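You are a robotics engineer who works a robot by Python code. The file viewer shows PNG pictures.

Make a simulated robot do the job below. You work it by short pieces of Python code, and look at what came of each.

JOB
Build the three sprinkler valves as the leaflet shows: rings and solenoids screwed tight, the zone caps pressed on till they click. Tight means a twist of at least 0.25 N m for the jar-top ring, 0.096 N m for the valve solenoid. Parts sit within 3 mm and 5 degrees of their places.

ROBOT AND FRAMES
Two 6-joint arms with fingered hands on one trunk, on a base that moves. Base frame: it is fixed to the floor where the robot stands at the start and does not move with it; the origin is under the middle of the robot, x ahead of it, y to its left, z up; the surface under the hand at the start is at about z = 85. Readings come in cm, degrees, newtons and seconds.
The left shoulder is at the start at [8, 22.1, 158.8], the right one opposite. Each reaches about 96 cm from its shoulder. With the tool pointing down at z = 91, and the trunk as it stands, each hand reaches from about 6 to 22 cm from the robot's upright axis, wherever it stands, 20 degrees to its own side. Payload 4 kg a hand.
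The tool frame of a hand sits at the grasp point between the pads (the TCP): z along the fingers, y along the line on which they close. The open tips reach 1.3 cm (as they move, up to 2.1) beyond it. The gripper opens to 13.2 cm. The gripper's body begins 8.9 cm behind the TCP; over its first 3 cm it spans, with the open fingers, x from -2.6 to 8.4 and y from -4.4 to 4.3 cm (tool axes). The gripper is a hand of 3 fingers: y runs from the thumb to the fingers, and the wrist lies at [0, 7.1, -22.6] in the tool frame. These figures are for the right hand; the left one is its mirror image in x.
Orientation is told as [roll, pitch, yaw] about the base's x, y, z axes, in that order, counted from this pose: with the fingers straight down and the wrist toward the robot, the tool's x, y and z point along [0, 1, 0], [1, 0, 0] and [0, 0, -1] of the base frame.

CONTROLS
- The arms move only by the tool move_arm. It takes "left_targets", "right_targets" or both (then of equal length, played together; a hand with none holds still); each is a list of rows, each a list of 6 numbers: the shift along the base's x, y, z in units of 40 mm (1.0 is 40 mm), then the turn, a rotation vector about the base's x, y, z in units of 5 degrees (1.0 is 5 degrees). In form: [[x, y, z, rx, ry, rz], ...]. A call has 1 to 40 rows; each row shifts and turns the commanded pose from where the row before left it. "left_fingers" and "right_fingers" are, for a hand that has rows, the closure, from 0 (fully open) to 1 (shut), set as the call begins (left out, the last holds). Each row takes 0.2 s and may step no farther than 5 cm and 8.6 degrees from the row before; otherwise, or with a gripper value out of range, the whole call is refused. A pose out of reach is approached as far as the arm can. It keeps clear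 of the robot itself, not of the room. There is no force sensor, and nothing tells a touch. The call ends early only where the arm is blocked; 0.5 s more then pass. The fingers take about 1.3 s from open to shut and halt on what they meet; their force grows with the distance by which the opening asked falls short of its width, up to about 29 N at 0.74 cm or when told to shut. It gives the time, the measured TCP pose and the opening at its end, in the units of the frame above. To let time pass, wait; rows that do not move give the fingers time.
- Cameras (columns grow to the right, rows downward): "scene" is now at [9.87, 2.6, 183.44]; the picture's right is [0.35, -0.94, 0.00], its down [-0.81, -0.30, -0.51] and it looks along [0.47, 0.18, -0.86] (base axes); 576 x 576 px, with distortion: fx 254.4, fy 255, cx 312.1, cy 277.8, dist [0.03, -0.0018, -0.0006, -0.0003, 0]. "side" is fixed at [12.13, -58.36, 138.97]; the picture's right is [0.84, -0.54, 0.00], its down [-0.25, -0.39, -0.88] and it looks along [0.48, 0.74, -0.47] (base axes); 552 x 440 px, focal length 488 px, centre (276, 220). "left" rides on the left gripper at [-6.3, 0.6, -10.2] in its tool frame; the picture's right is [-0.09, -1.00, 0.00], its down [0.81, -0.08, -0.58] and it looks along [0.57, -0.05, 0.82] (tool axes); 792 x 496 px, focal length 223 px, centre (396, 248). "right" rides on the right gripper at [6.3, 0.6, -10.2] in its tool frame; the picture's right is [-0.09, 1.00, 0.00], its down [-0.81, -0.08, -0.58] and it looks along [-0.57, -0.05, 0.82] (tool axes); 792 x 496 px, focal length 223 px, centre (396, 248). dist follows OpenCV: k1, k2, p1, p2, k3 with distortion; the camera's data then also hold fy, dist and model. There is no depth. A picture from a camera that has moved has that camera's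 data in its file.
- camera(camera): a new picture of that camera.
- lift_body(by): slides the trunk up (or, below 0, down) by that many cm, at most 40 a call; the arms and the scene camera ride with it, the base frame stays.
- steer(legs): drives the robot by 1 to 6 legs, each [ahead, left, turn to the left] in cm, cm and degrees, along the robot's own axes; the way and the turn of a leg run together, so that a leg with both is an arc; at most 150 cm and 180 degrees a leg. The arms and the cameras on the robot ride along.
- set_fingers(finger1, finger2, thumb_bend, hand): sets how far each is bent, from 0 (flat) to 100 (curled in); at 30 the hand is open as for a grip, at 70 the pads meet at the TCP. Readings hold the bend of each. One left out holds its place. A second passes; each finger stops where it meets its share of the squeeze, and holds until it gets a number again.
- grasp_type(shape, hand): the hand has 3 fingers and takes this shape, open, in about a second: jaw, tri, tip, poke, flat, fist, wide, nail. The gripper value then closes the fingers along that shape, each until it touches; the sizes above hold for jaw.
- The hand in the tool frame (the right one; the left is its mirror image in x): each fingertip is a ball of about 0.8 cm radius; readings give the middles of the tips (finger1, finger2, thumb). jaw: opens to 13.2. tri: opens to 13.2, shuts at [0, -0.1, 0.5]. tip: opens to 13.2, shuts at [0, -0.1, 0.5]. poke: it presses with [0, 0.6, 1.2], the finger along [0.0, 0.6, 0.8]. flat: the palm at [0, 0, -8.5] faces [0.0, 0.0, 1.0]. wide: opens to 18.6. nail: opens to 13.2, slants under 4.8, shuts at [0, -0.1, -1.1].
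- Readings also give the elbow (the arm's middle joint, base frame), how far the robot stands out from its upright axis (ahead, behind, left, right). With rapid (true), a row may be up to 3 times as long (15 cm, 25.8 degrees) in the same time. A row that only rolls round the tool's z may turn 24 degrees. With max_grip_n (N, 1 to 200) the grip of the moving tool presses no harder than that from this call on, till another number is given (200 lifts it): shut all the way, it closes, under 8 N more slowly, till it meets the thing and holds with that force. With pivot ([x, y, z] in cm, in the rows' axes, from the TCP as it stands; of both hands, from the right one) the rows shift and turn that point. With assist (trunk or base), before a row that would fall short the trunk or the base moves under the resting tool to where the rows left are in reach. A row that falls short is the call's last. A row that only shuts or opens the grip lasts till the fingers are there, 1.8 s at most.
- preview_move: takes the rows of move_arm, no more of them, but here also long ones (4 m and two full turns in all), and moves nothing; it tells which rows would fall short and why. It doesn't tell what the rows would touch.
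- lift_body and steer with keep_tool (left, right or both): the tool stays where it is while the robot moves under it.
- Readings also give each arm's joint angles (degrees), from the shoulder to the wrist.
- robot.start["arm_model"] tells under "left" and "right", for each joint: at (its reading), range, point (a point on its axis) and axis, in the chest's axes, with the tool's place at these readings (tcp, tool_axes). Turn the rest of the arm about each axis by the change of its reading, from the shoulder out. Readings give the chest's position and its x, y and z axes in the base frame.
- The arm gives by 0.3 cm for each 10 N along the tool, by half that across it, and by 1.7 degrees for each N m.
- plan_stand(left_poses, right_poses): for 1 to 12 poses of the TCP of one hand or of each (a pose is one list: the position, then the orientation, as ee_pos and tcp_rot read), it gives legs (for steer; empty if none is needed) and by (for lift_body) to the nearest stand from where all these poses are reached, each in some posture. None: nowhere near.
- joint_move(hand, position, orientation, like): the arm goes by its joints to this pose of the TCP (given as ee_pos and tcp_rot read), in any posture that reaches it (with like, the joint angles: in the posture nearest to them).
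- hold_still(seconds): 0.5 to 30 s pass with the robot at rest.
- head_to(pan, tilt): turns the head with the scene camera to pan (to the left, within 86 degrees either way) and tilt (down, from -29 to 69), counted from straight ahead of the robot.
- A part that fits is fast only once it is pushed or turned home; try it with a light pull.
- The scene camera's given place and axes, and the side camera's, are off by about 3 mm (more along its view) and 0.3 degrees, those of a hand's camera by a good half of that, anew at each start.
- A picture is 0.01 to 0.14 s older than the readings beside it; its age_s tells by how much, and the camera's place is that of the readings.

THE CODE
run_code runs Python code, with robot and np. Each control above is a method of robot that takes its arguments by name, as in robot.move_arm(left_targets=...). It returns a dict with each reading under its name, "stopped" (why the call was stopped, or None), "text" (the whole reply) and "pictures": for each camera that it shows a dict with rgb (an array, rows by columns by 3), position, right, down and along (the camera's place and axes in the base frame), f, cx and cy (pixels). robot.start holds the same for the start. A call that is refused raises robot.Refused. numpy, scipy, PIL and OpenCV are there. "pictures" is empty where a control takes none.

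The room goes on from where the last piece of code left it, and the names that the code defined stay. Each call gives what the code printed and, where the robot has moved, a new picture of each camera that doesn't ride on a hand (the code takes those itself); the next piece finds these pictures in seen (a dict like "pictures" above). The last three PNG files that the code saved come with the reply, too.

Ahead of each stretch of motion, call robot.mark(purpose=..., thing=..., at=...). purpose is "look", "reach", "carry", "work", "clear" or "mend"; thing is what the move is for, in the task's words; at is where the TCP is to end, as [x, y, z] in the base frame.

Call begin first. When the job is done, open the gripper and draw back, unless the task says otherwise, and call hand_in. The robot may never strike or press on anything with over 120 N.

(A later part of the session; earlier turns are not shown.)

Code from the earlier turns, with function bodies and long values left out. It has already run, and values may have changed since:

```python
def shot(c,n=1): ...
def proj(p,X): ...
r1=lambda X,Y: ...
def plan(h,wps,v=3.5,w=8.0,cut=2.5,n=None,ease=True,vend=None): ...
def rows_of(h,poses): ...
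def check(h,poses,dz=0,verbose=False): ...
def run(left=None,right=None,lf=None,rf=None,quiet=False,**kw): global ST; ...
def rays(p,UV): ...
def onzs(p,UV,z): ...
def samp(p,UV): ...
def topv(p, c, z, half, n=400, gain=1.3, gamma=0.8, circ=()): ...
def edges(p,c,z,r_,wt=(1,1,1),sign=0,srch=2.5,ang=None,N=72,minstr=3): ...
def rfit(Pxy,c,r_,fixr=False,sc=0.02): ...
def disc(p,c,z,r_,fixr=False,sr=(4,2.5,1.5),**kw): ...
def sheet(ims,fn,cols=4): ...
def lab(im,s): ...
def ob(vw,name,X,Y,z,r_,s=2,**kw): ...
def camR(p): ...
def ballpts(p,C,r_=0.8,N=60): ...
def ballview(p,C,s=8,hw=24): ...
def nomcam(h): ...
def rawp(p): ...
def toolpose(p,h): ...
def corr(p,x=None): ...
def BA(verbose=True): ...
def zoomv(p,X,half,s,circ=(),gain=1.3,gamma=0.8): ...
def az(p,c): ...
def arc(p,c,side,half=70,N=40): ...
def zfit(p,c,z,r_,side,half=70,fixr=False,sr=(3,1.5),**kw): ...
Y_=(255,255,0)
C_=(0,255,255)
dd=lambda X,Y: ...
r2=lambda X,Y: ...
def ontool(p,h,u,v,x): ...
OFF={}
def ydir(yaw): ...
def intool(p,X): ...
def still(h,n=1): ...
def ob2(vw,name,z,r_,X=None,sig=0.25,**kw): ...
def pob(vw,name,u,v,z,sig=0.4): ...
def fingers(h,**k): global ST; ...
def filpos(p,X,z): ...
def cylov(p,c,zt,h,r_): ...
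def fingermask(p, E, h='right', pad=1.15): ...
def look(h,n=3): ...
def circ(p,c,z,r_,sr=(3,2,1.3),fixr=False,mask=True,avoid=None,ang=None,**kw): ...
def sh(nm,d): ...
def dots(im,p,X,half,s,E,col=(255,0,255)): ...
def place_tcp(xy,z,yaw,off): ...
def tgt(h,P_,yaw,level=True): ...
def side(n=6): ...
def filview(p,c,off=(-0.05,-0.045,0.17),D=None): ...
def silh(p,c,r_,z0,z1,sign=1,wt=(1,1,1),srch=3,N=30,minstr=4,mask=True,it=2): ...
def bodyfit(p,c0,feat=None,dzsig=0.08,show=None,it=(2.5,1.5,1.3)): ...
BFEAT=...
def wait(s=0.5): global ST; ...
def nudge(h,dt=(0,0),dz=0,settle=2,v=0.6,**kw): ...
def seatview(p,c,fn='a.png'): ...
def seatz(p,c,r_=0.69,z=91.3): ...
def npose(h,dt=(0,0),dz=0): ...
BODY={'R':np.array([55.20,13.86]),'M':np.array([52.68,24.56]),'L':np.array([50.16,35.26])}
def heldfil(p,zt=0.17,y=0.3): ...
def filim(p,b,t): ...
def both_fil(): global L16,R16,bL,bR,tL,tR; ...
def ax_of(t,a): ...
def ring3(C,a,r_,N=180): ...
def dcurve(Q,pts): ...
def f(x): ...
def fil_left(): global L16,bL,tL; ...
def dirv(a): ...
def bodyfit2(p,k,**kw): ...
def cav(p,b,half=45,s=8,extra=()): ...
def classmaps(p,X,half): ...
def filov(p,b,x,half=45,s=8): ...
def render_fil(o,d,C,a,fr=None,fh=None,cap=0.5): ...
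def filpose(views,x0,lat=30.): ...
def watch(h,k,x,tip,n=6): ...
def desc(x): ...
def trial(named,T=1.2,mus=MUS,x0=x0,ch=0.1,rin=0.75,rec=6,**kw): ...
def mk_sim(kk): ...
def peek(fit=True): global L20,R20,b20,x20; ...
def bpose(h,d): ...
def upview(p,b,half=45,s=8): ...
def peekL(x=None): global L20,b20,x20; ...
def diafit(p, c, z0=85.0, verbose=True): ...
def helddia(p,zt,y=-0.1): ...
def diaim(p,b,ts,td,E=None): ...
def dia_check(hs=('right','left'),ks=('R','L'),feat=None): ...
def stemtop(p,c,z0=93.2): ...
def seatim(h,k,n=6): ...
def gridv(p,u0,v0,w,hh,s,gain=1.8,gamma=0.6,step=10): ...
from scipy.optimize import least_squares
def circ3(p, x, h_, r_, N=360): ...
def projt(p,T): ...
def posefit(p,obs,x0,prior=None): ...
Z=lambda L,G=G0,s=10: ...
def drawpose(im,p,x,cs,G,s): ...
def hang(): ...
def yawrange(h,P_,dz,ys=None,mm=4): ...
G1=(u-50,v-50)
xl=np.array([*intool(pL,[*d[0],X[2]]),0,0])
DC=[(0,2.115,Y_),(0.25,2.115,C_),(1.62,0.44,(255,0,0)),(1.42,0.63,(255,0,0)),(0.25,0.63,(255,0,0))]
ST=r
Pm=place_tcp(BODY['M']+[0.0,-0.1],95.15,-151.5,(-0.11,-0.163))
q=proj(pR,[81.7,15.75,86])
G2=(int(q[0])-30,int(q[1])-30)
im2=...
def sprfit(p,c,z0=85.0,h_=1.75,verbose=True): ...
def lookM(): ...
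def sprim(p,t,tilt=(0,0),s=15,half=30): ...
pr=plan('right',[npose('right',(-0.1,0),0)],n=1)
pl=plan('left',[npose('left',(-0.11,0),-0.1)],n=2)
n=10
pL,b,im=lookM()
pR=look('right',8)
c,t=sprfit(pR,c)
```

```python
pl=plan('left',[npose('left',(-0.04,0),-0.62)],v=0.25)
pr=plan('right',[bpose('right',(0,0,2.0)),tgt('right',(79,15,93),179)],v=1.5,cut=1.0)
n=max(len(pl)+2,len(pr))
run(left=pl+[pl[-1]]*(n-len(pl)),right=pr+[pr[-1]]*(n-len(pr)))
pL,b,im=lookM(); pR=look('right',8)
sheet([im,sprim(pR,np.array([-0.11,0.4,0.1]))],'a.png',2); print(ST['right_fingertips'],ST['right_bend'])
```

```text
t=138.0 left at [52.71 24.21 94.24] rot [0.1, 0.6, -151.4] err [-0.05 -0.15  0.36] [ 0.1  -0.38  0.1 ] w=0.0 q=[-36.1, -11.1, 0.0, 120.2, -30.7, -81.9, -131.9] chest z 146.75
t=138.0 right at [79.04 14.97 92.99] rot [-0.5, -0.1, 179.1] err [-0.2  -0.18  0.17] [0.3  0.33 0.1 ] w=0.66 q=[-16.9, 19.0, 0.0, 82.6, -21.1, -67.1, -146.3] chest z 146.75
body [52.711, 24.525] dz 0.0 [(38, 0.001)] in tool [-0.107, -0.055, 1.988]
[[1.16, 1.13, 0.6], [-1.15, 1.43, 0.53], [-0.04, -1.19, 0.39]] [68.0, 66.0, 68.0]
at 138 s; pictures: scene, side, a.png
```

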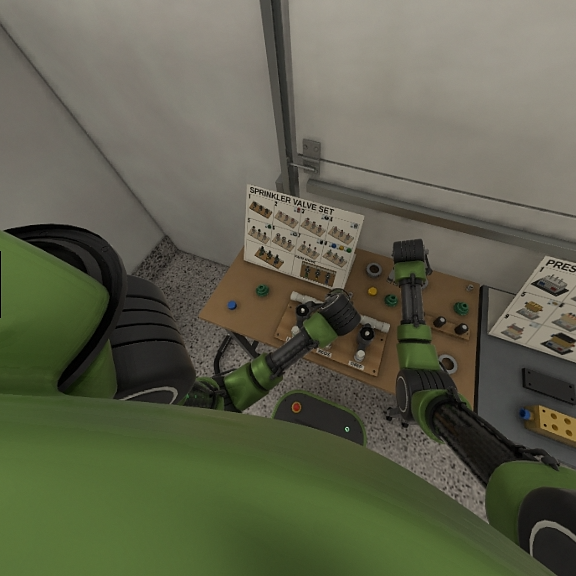

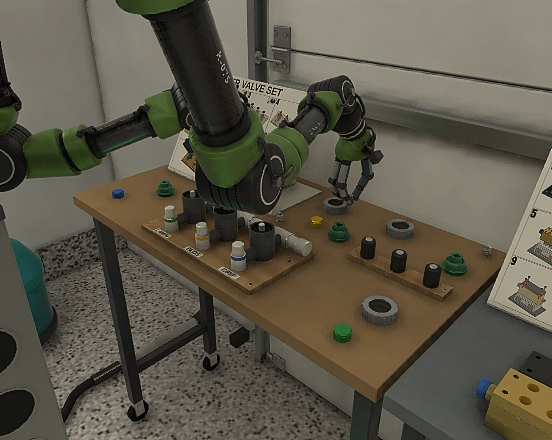

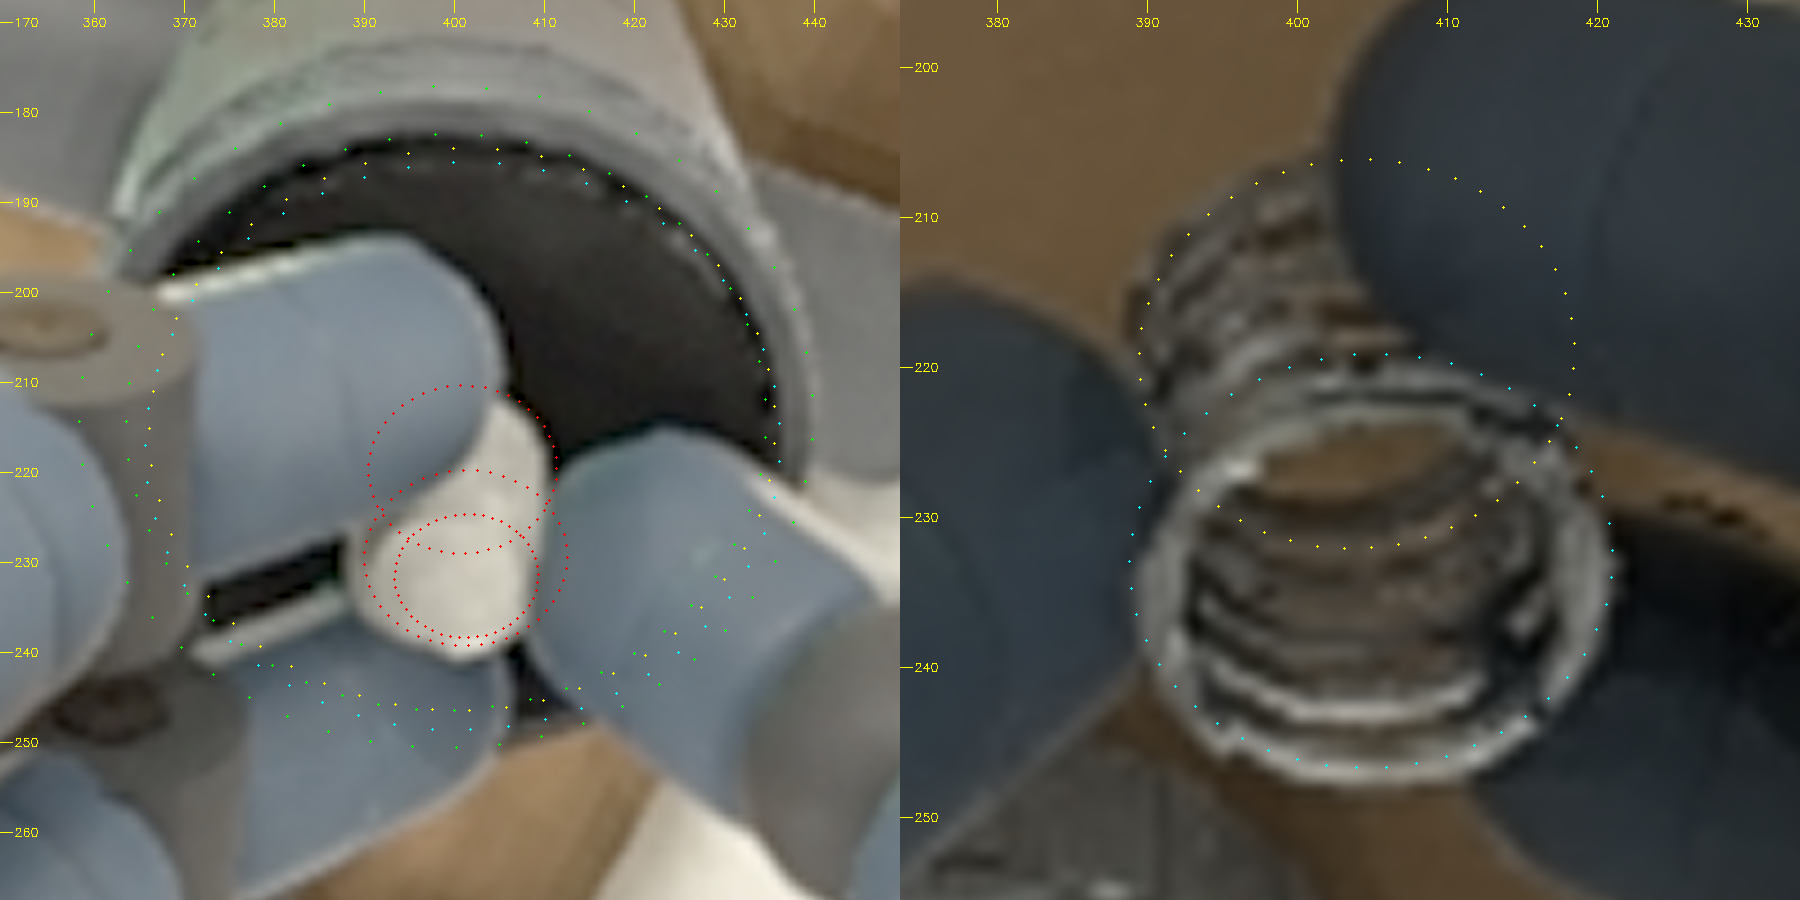

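```python
pl=plan('left',[npose('left',(0,0.11),0),npose('left',(0,0.11),-0.65)],v=0.16,cut=0.02)
run(left=pl+[pl[-1]]*2)
pL,b,im=lookM(); im2=zoomv(pL,[*b['c'],92.5],50,9,[(b['c'],93.22,0.44,C_),(b['c'],93.02,0.63,C_),(b['c'],91.85,2.11,Y_),(b['c'],92.5,2.17,(255,0,0))],gain=2.0,gamma=0.6)
sheet([im,im2],'a.png',2); print(ST['left_fingertips'])
```

```text
t=139.6 left at [52.66 24.33 93.54] rot [0.1, 0.4, -151.4] err [-0.    0.02  0.31] [ 0.01 -0.2   0.1 ] w=0.0 q=[-36.2, -11.3, 0.0, 119.0, -30.7, -80.9, -131.2] chest z 146.75
body [52.705, 24.441] dz 0.0 [(40, 0.001)] in tool [-0.199, -0.139, 1.0]
[[-1.16, 0.52, 0.52], [1.19, 0.05, 0.63], [-0.03, -1.54, 0.28]]
at 140 s; pictures: scene, side, a.png
```

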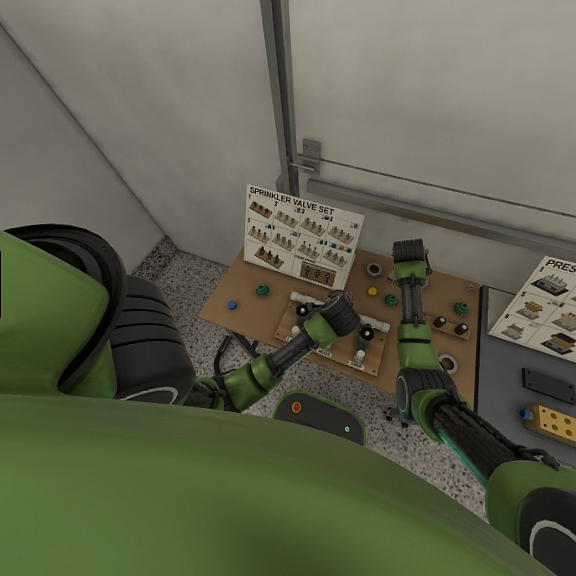

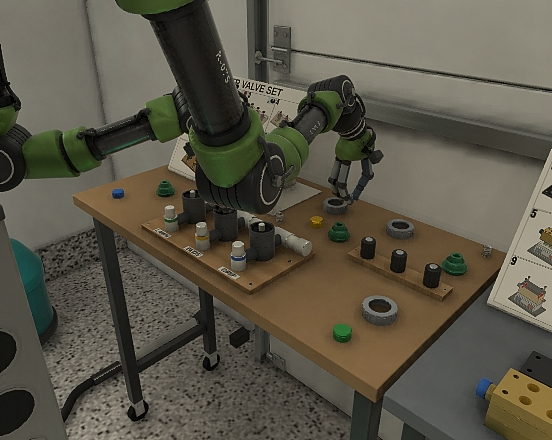

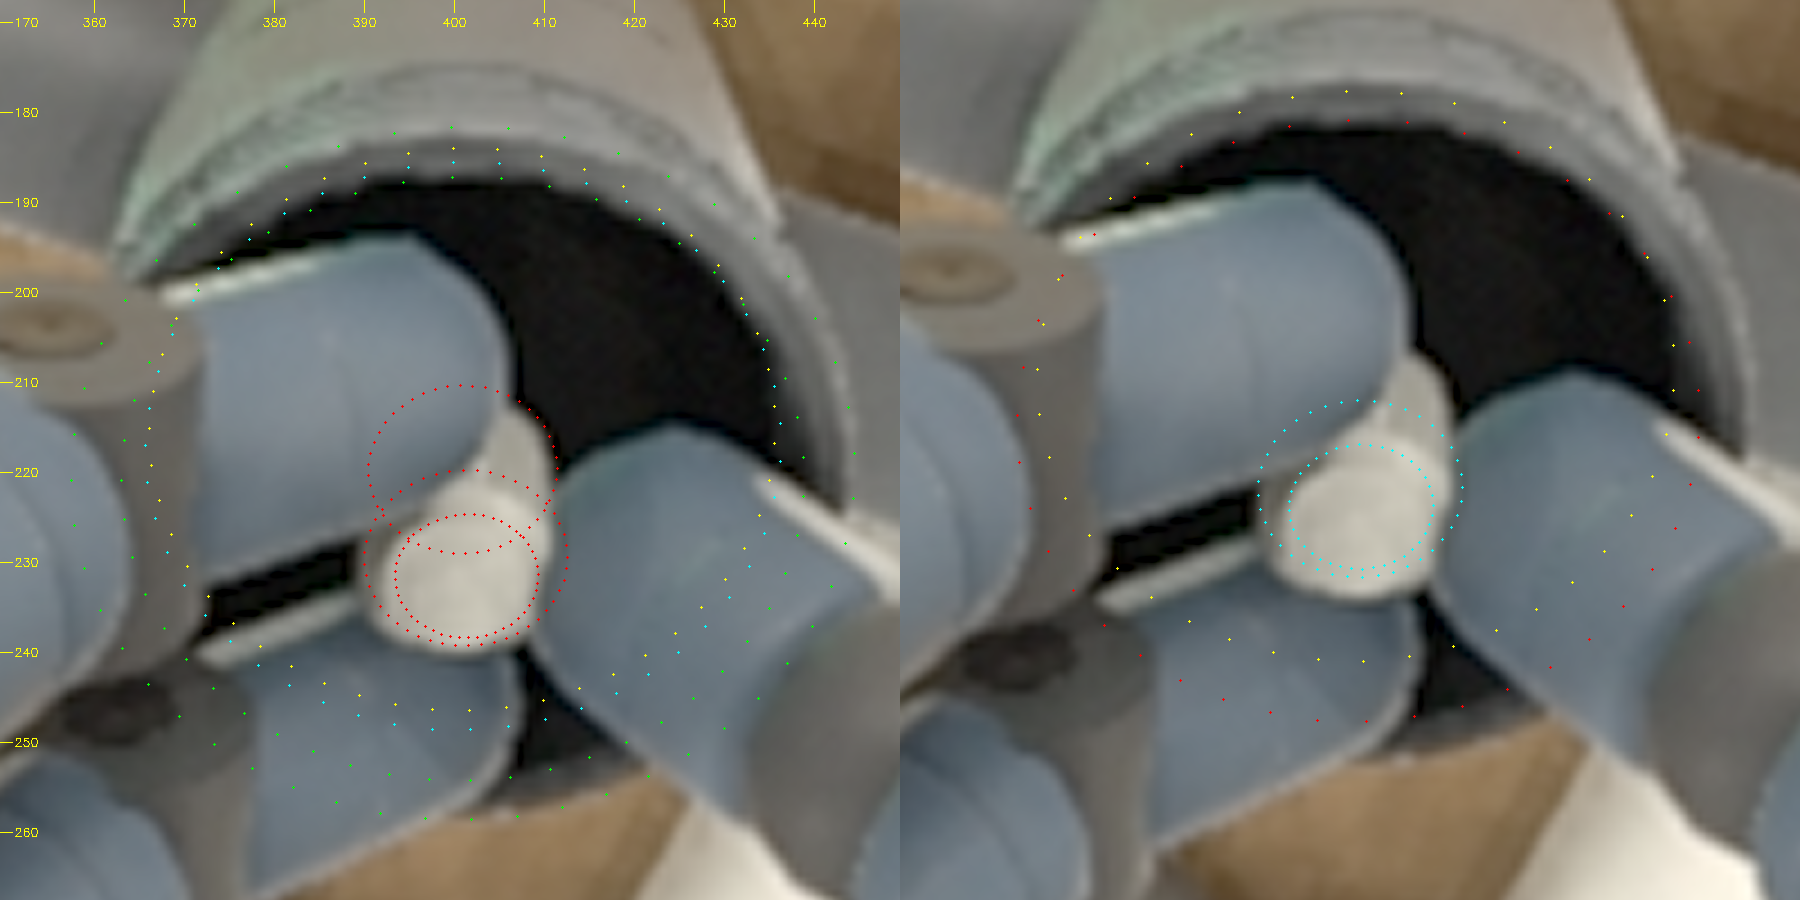

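```python
robot.mark(purpose='clear',thing='middle diaphragm',at=[52.6,24.3,93.5])
fingers('left',finger1=67,finger2=67)
pr=plan('right',[tgt('right',(68,12.5,97),183)],v=2.5)
run(right=pr)
pL,b,im=lookM(); im2=zoomv(pL,[*b['c'],92.5],50,9,[(b['c'],93.22,0.44,C_),(b['c'],93.02,0.63,C_),(b['c'],91.85,2.11,Y_),(b['c'],92.5,2.17,(255,0,0))],gain=2.0,gamma=0.6)
sheet([im,im2],'a.png',2); print(ST['left_fingertips'])
```

```text
t=140.7 left bend [70.0, 72.0, 67.0] tips [[-1.17, 0.8, 0.58], [1.25, 0.33, 0.63], [-0.03, -1.54, 0.28]] w=1.0 stopped=None
t=142.5 right at [67.87 12.48 97.16] rot [0.3, 0.0, -176.9] err [-0.33 -0.21  0.34] [-0.12  0.11  0.1 ] w=0.66 q=[-21.8, 4.0, 0.0, 109.6, -20.7, -79.1, -150.2] chest z 146.75
body [52.666, 24.424] dz 0.0 [(40, -0.001)] in tool [-0.213, -0.004, 1.115]
[[-1.19, 0.93, 0.58], [1.25, 0.33, 0.63], [-0.03, -1.54, 0.28]]
at 143 s; pictures: scene, side, a.png
```

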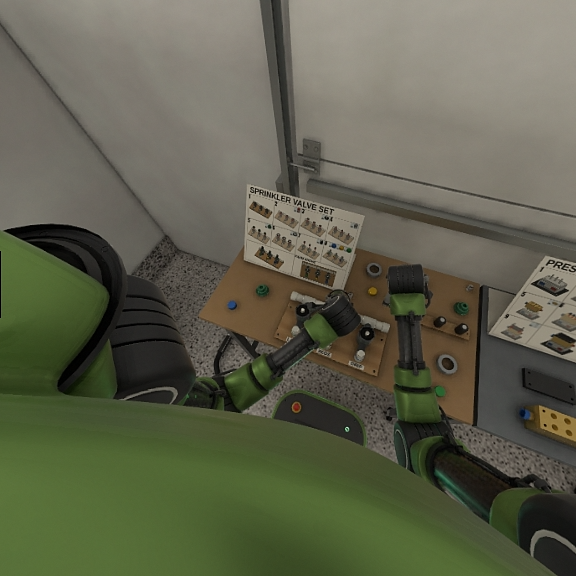

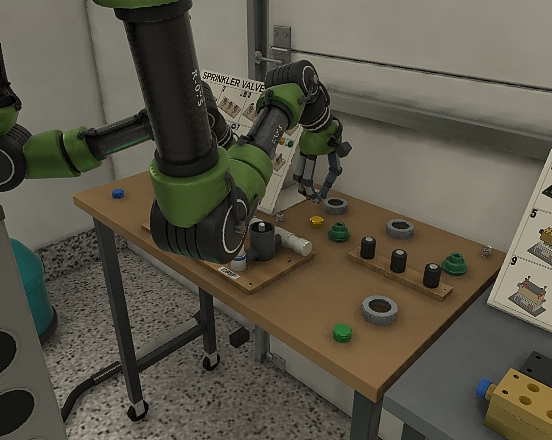

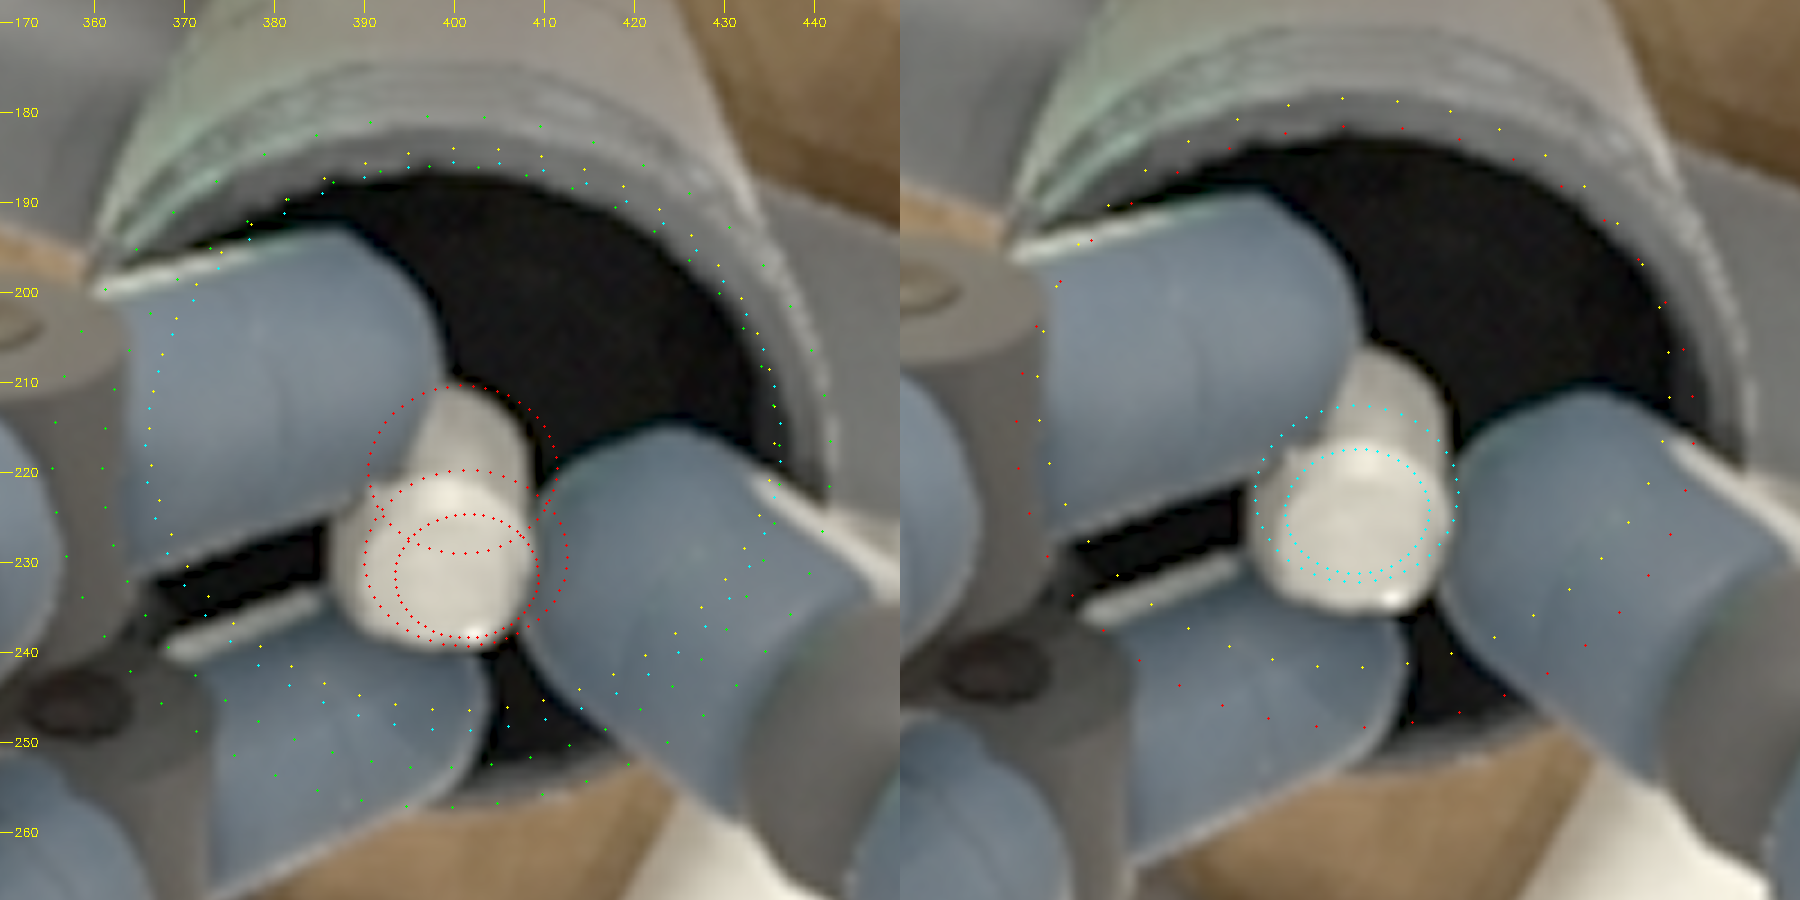

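```python
pl=plan('left',[npose('left',(-0.1,-0.05),0.35),npose('left',(-0.1,-0.1),1.0),npose('left',(-0.1,-0.1),1.8)],v=0.3,cut=0.05)
run(left=pl)
pL,b,im=lookM(); im2=zoomv(pL,[*b['c'],92.5],50,9,[(b['c'],93.22,0.44,C_),(b['c'],93.02,0.63,C_),(b['c'],91.85,2.11,Y_),(b['c'],92.5,2.17,(255,0,0))],gain=2.0,gamma=0.6)
sheet([im,im2],'a.png',2); print(ST['left_fingertips'])
```

```text
t=144.7 left at [52.58 24.31 95.07] rot [0.0, 0.4, -151.4] err [-0.12 -0.13  0.04] [ 0.1  -0.16  0.1 ] w=1.65 q=[-36.1, -10.9, 0.0, 121.4, -30.5, -83.3, -132.7] chest z 146.74
body [52.689, 24.554] dz -0.0 [(38, -0.002)] in tool [-0.05, -0.117, 2.7]
[[-1.2, 1.41, 0.74], [1.2, 1.09, 0.68], [-0.03, -1.54, 0.28]]
at 145 s; pictures: scene, side, a.png
```

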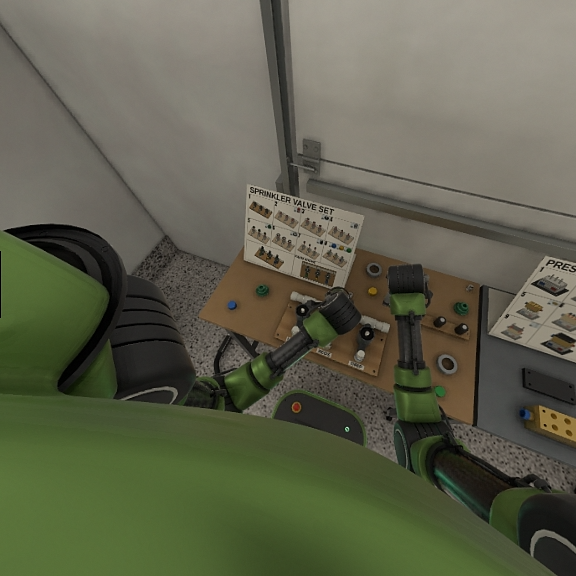

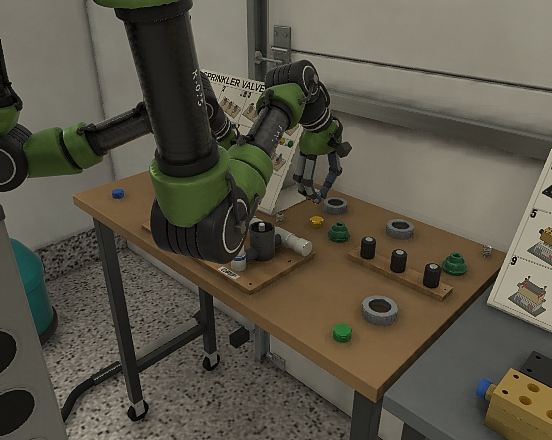

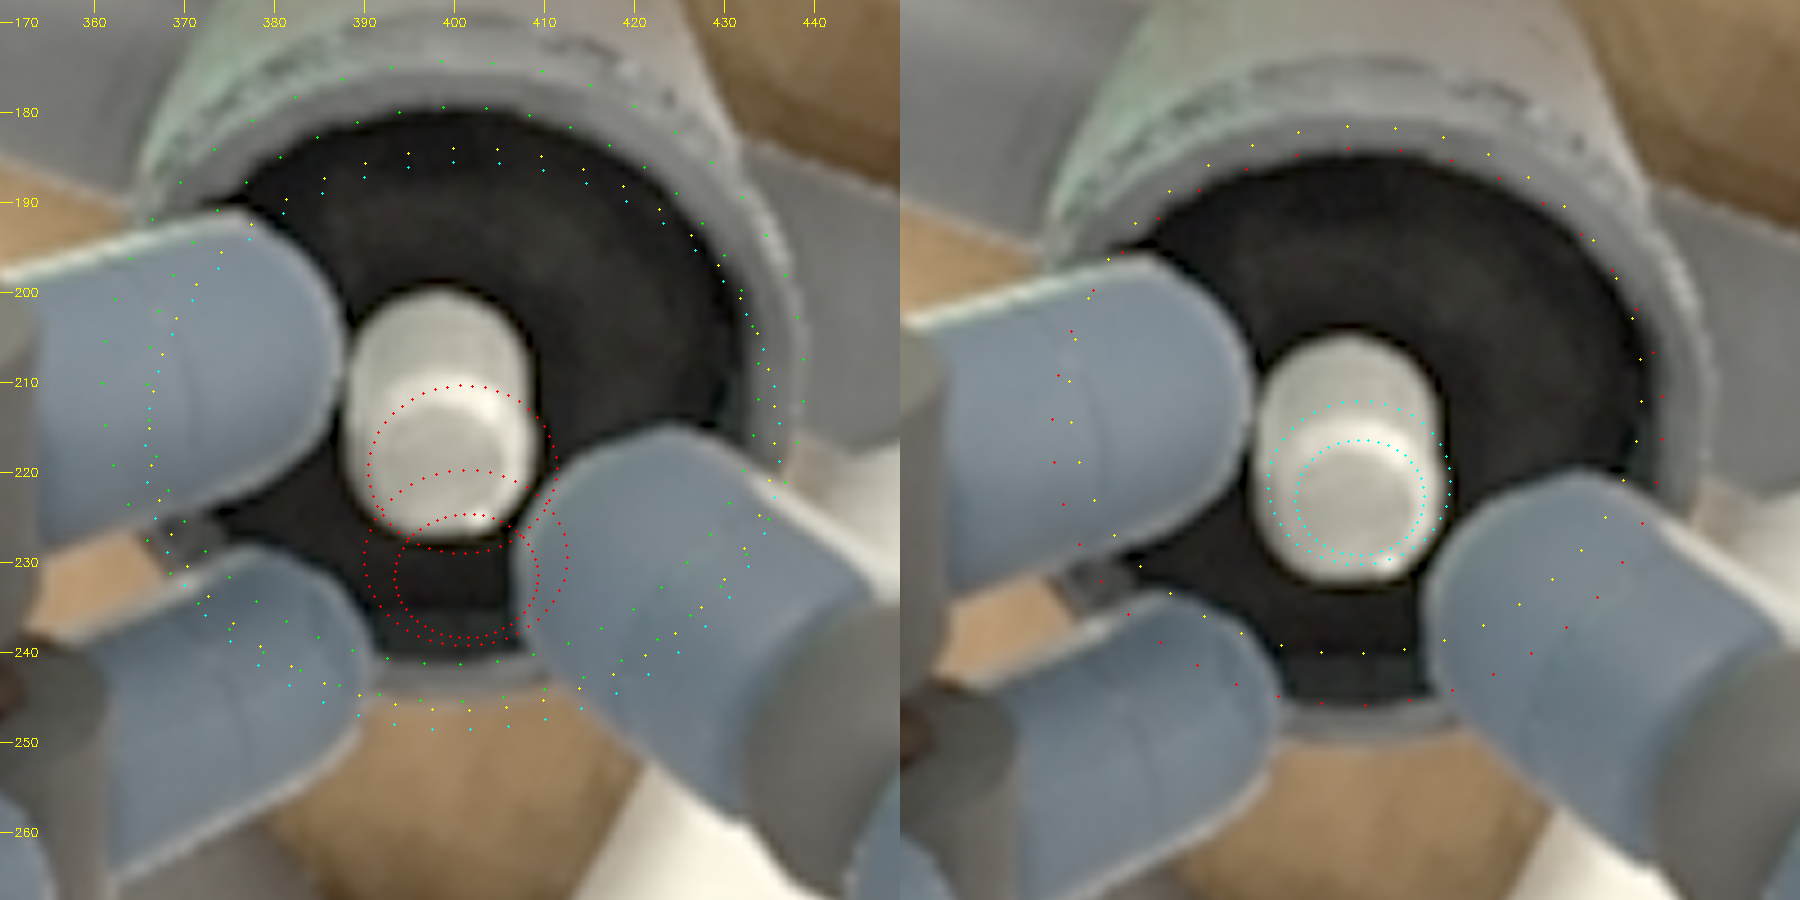

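```python
robot.mark(purpose='carry',thing='spring onto the right diaphragm stem (left hand reaches for a bonnet)',at=[55.5,13.9,95.7])
SB=np.array([-0.08,0.34,1.85])
pl=plan('left',[bpose('left',(0,0.5,2.0)),tgt('left',(51,42,97.5),-138),tgt('left',(50.56,53.5,94),-126),tgt('left',place_tcp((50.56,54.29),91.3,-125,(0,0.1)),-125)],v=3.6,cut=2)
pr=plan('right',[tgt('right',(58,13.7,97.3),185),tgt('right',place_tcp(BODY['R'],95.7,185,SB),185)],v=2.2,cut=1.2)
pr=still('right',3)+pr
print(len(pl),len(pr),check('left',pl),check('right',pr))
run(left=pl,right=pr,lf=0.55)
def springlook(k,h='right'):
    p=look(h,8); b=bodyfit2(p,k,feat=[BFEAT[0]],dzsig=0.01); G=(355,165)
    im=drawpose(gridv(p,*G,90,90,10,gain=1.5,gamma=0.75),p,np.r_[SB,0,0],[(0.08,0.87,Y_)],G,10)
    im=drawpose(im,p,np.r_[b['tool'],0,0],[(0,2.17,(0,255,0)),(0.55,0.63,(255,0,0)),(-0.65,0.63,(255,0,255))],G,10)
    return p,b,im
pR,b,im=springlook('R'); pL=look('left',8)
q=proj(pL,[50.56,54.29,86.5]); G3=(int(q[0])-45,int(q[1])-45)
sheet([im,gridv(pL,*G3,90,90,10,gain=1.5,gamma=0.8)],'a.png',2)
```

```text
11 11 ((np.float64(17.5), 8, array([  13.,   -8.,  117.,  -17.,  -73., -155.])), array([  16.,   -7.,  111.,  -17.,  -68., -153.])) ((np.float64(22.2), 2, array([ -22.,    5.,  108.,  -21.,  -78., -150.])), array([ -37.,   -9.,  120.,  -28.,  -82., -138.]))
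t=147.5 left at [50.63 54.51 91.34] rot [-0.4, -0.2, -125.0] err [-0.1   0.14  0.21] [ 0.11  0.14 -0.  ] w=5.89 q=[16.2, -8.0, 0.0, 112.6, -17.3, -68.4, -153.8] chest z 146.75
t=147.5 right at [55.54 13.76 95.73] rot [0.2, -0.3, -174.9] err [-0.21 -0.24  0.21] [-0.04  0.4   0.1 ] w=0.66 q=[-36.3, -9.2, 0.0, 121.2, -27.2, -82.3, -138.8] chest z 146.75
body [55.23, 13.866] dz 0.0 [(44, -0.001)] in tool [-0.114, 0.387, 3.317]
at 147 s; pictures: scene, side, a.png
```

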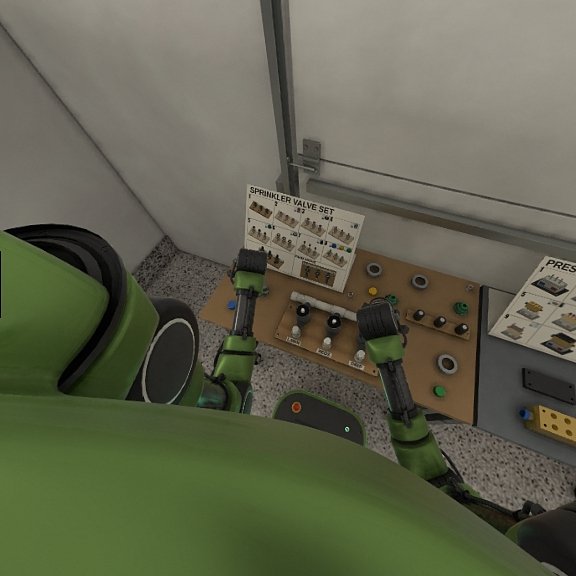

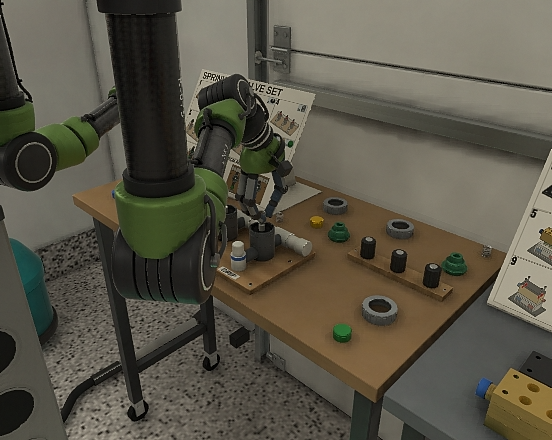

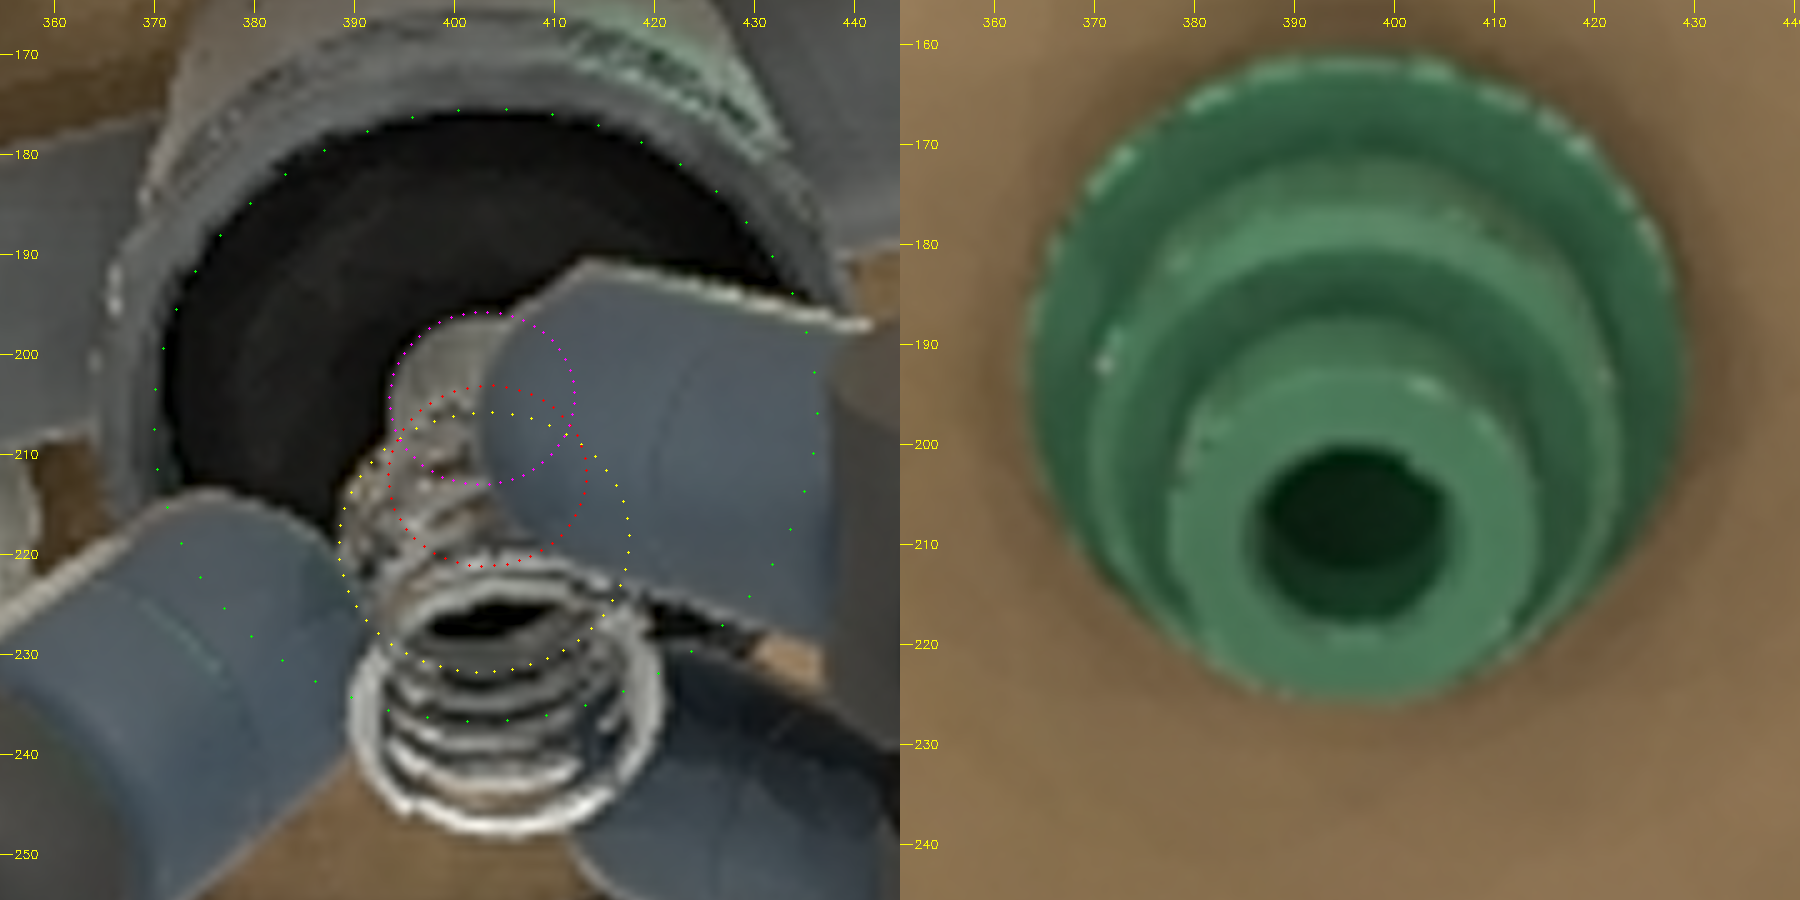

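```python
pr=plan('right',[npose('right',(-0.03,0.04),-0.5),npose('right',(-0.03,0.04),-1.68)],v=0.35,cut=0.05)
run(right=pr+[pr[-1]])
pR,b,im=springlook('R')
# bonnet profile from the left hand's picture
c=np.array([50.56,54.29])
Zp=lambda L:Z([(a-900,b_) for a,b_ in L],G3,10)
feats={'hole':Zp([(1258,520),(1448,520),(1352,448),(1352,625),(1285,470),(1420,600),(1285,600)]),
 'boss_top':Zp([(1170,540),(1540,540),(1352,710),(1352,368),(1230,665),(1475,665),(1200,440),(1500,440)]),
 'boss_bot':Zp([(1352,318),(1280,335),(1430,337)]),
 'step_top':Zp([(1088,470),(1620,470),(1352,207),(1250,225),(1460,228),(1120,590),(1590,585),(1160,290),(1550,292)]),
 'step_bot':Zp([(1352,155),(1270,168),(1440,170)]),
 'flange_top':Zp([(1027,380),(1690,370),(1352,62),(1125,158),(1580,147),(1060,510),(1655,510)]),
 'inner_top':Zp([(1352,250),(1260,270),(1450,272),(1120,470),(1590,470)])}
names=list(feats)
def f(v):
    c=v[:2]; o=[]
    for i,k in enumerate(names):
        z,r_=v[2+2*i:4+2*i]; o+=list(np.linalg.norm(onzs(pL,feats[k],z)[:,:2]-c,axis=1)-r_)
    g=lambda k:v[2+2*names.index(k):4+2*names.index(k)]
    o+=[(g('boss_top')[0]-88.2)*3,(g('hole')[0]-g('boss_top')[0])*0.5,(g('boss_bot')[1]-g('boss_top')[1])*3,(g('step_bot')[1]-g('step_top')[1])*3]
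    return o
s_=least_squares(f,[*c,88.2,.63,88.2,1.17,87.1,1.17,87.1,1.8,86,1.8,86,2.45,87.1,1.6]); print(s_.x[:2].round(3),{k:s_.x[2+2*i:4+2*i].round(2).tolist() for i,k in enumerate(names)},np.abs(s_.fun).max())
sheet([im],'a.png',1); print(ST['right_fingertips'])
```

```text
t=149.2 right at [55.42 13.8  93.99] rot [0.3, -0.3, -174.9] err [-0.28 -0.22  0.15] [-0.14  0.4   0.1 ] w=0.65 q=[-36.7, -9.8, 0.0, 118.8, -27.6, -80.0, -137.2] chest z 146.75
body [55.228, 13.775] dz -0.0 [(44, 0.0)] in tool [0.079, 0.268, 1.494]
[50.41 54.31] {'hole': [88.12, 0.64], 'boss_top': [88.2, 1.22], 'boss_bot': [87.34, 1.22], 'step_top': [87.11, 1.88], 'step_bot': [85.89, 1.88], 'flange_top': [85.74, 2.46], 'inner_top': [87.22, 1.63]} 0.04126335357953348
[[1.16, 1.13, 0.6], [-1.15, 1.43, 0.53], [-0.04, -1.19, 0.39]]
at 149 s; pictures: scene, side, a.png
```

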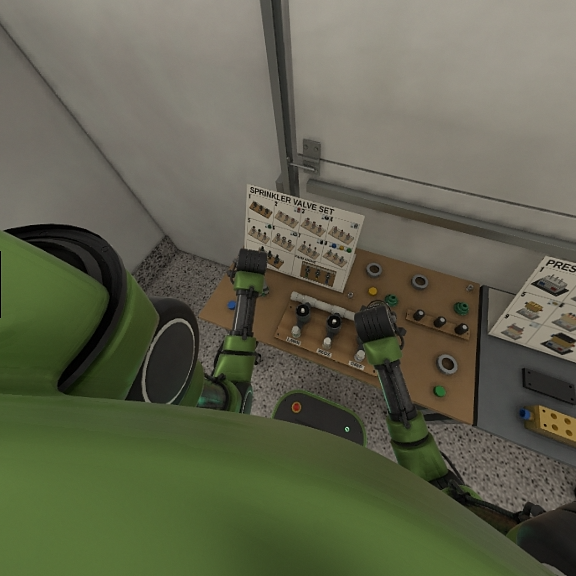

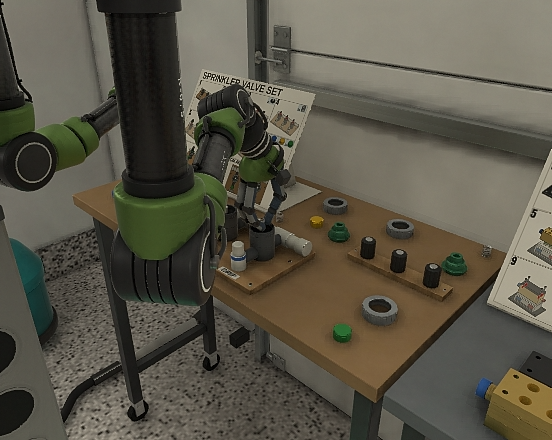

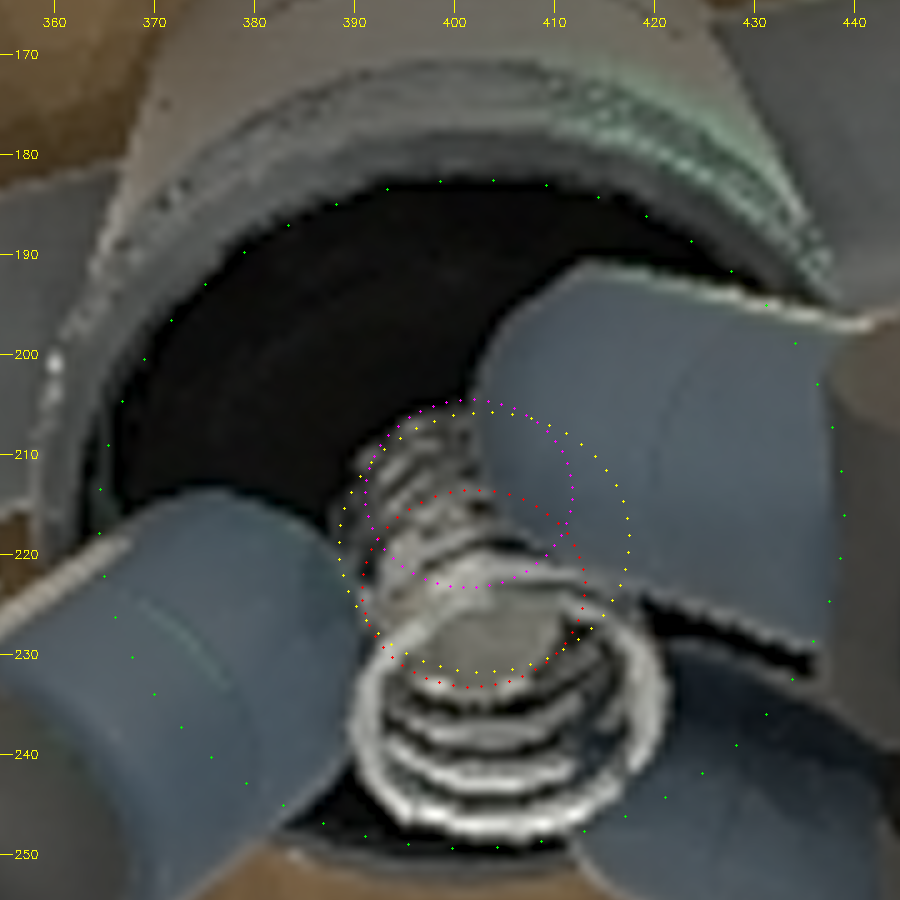

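```python
robot.mark(purpose='clear',thing='spring on right stem',at=[55.5,13.8,96.5])
pr=still('right',3)+plan('right',[npose('right',(0,0),2.6)],v=0.9)
run(right=pr,rf=0.86)
pR=look('right',8); b=bodyfit2(pR,'R',feat=[BFEAT[0]],dzsig=0.01)
im=zoomv(pR,[*b['c'],92.5],45,9,[(b['c'],93.53,0.87,C_),(b['c'],91.93,0.87,Y_)],gain=1.6,gamma=0.7); sheet([im],'a.png',1)
sc=shot('scene',6); sS=side(6)
sheet([gridv(sc,395,235,181,130,6,gain=1.3,gamma=0.9),],'b.png',1); sheet([gridv(sS,380,90,172,260,4,gain=1.3,gamma=0.9)],'c.png',1)
```

```text
t=152.1 right at [55.59 13.93 96.51] rot [0.2, -0.3, -174.9] err [-0.11 -0.09  0.07] [-0.04  0.4   0.1 ] w=1.76 q=[-36.7, -8.8, 0.0, 122.2, -27.3, -83.9, -139.2] chest z 146.78
body [55.219, 13.881] dz 0.0 [(44, 0.0)] in tool [0.12, 0.261, 4.094]
at 152 s; pictures: scene, side, a.png, b.png, c.png
```

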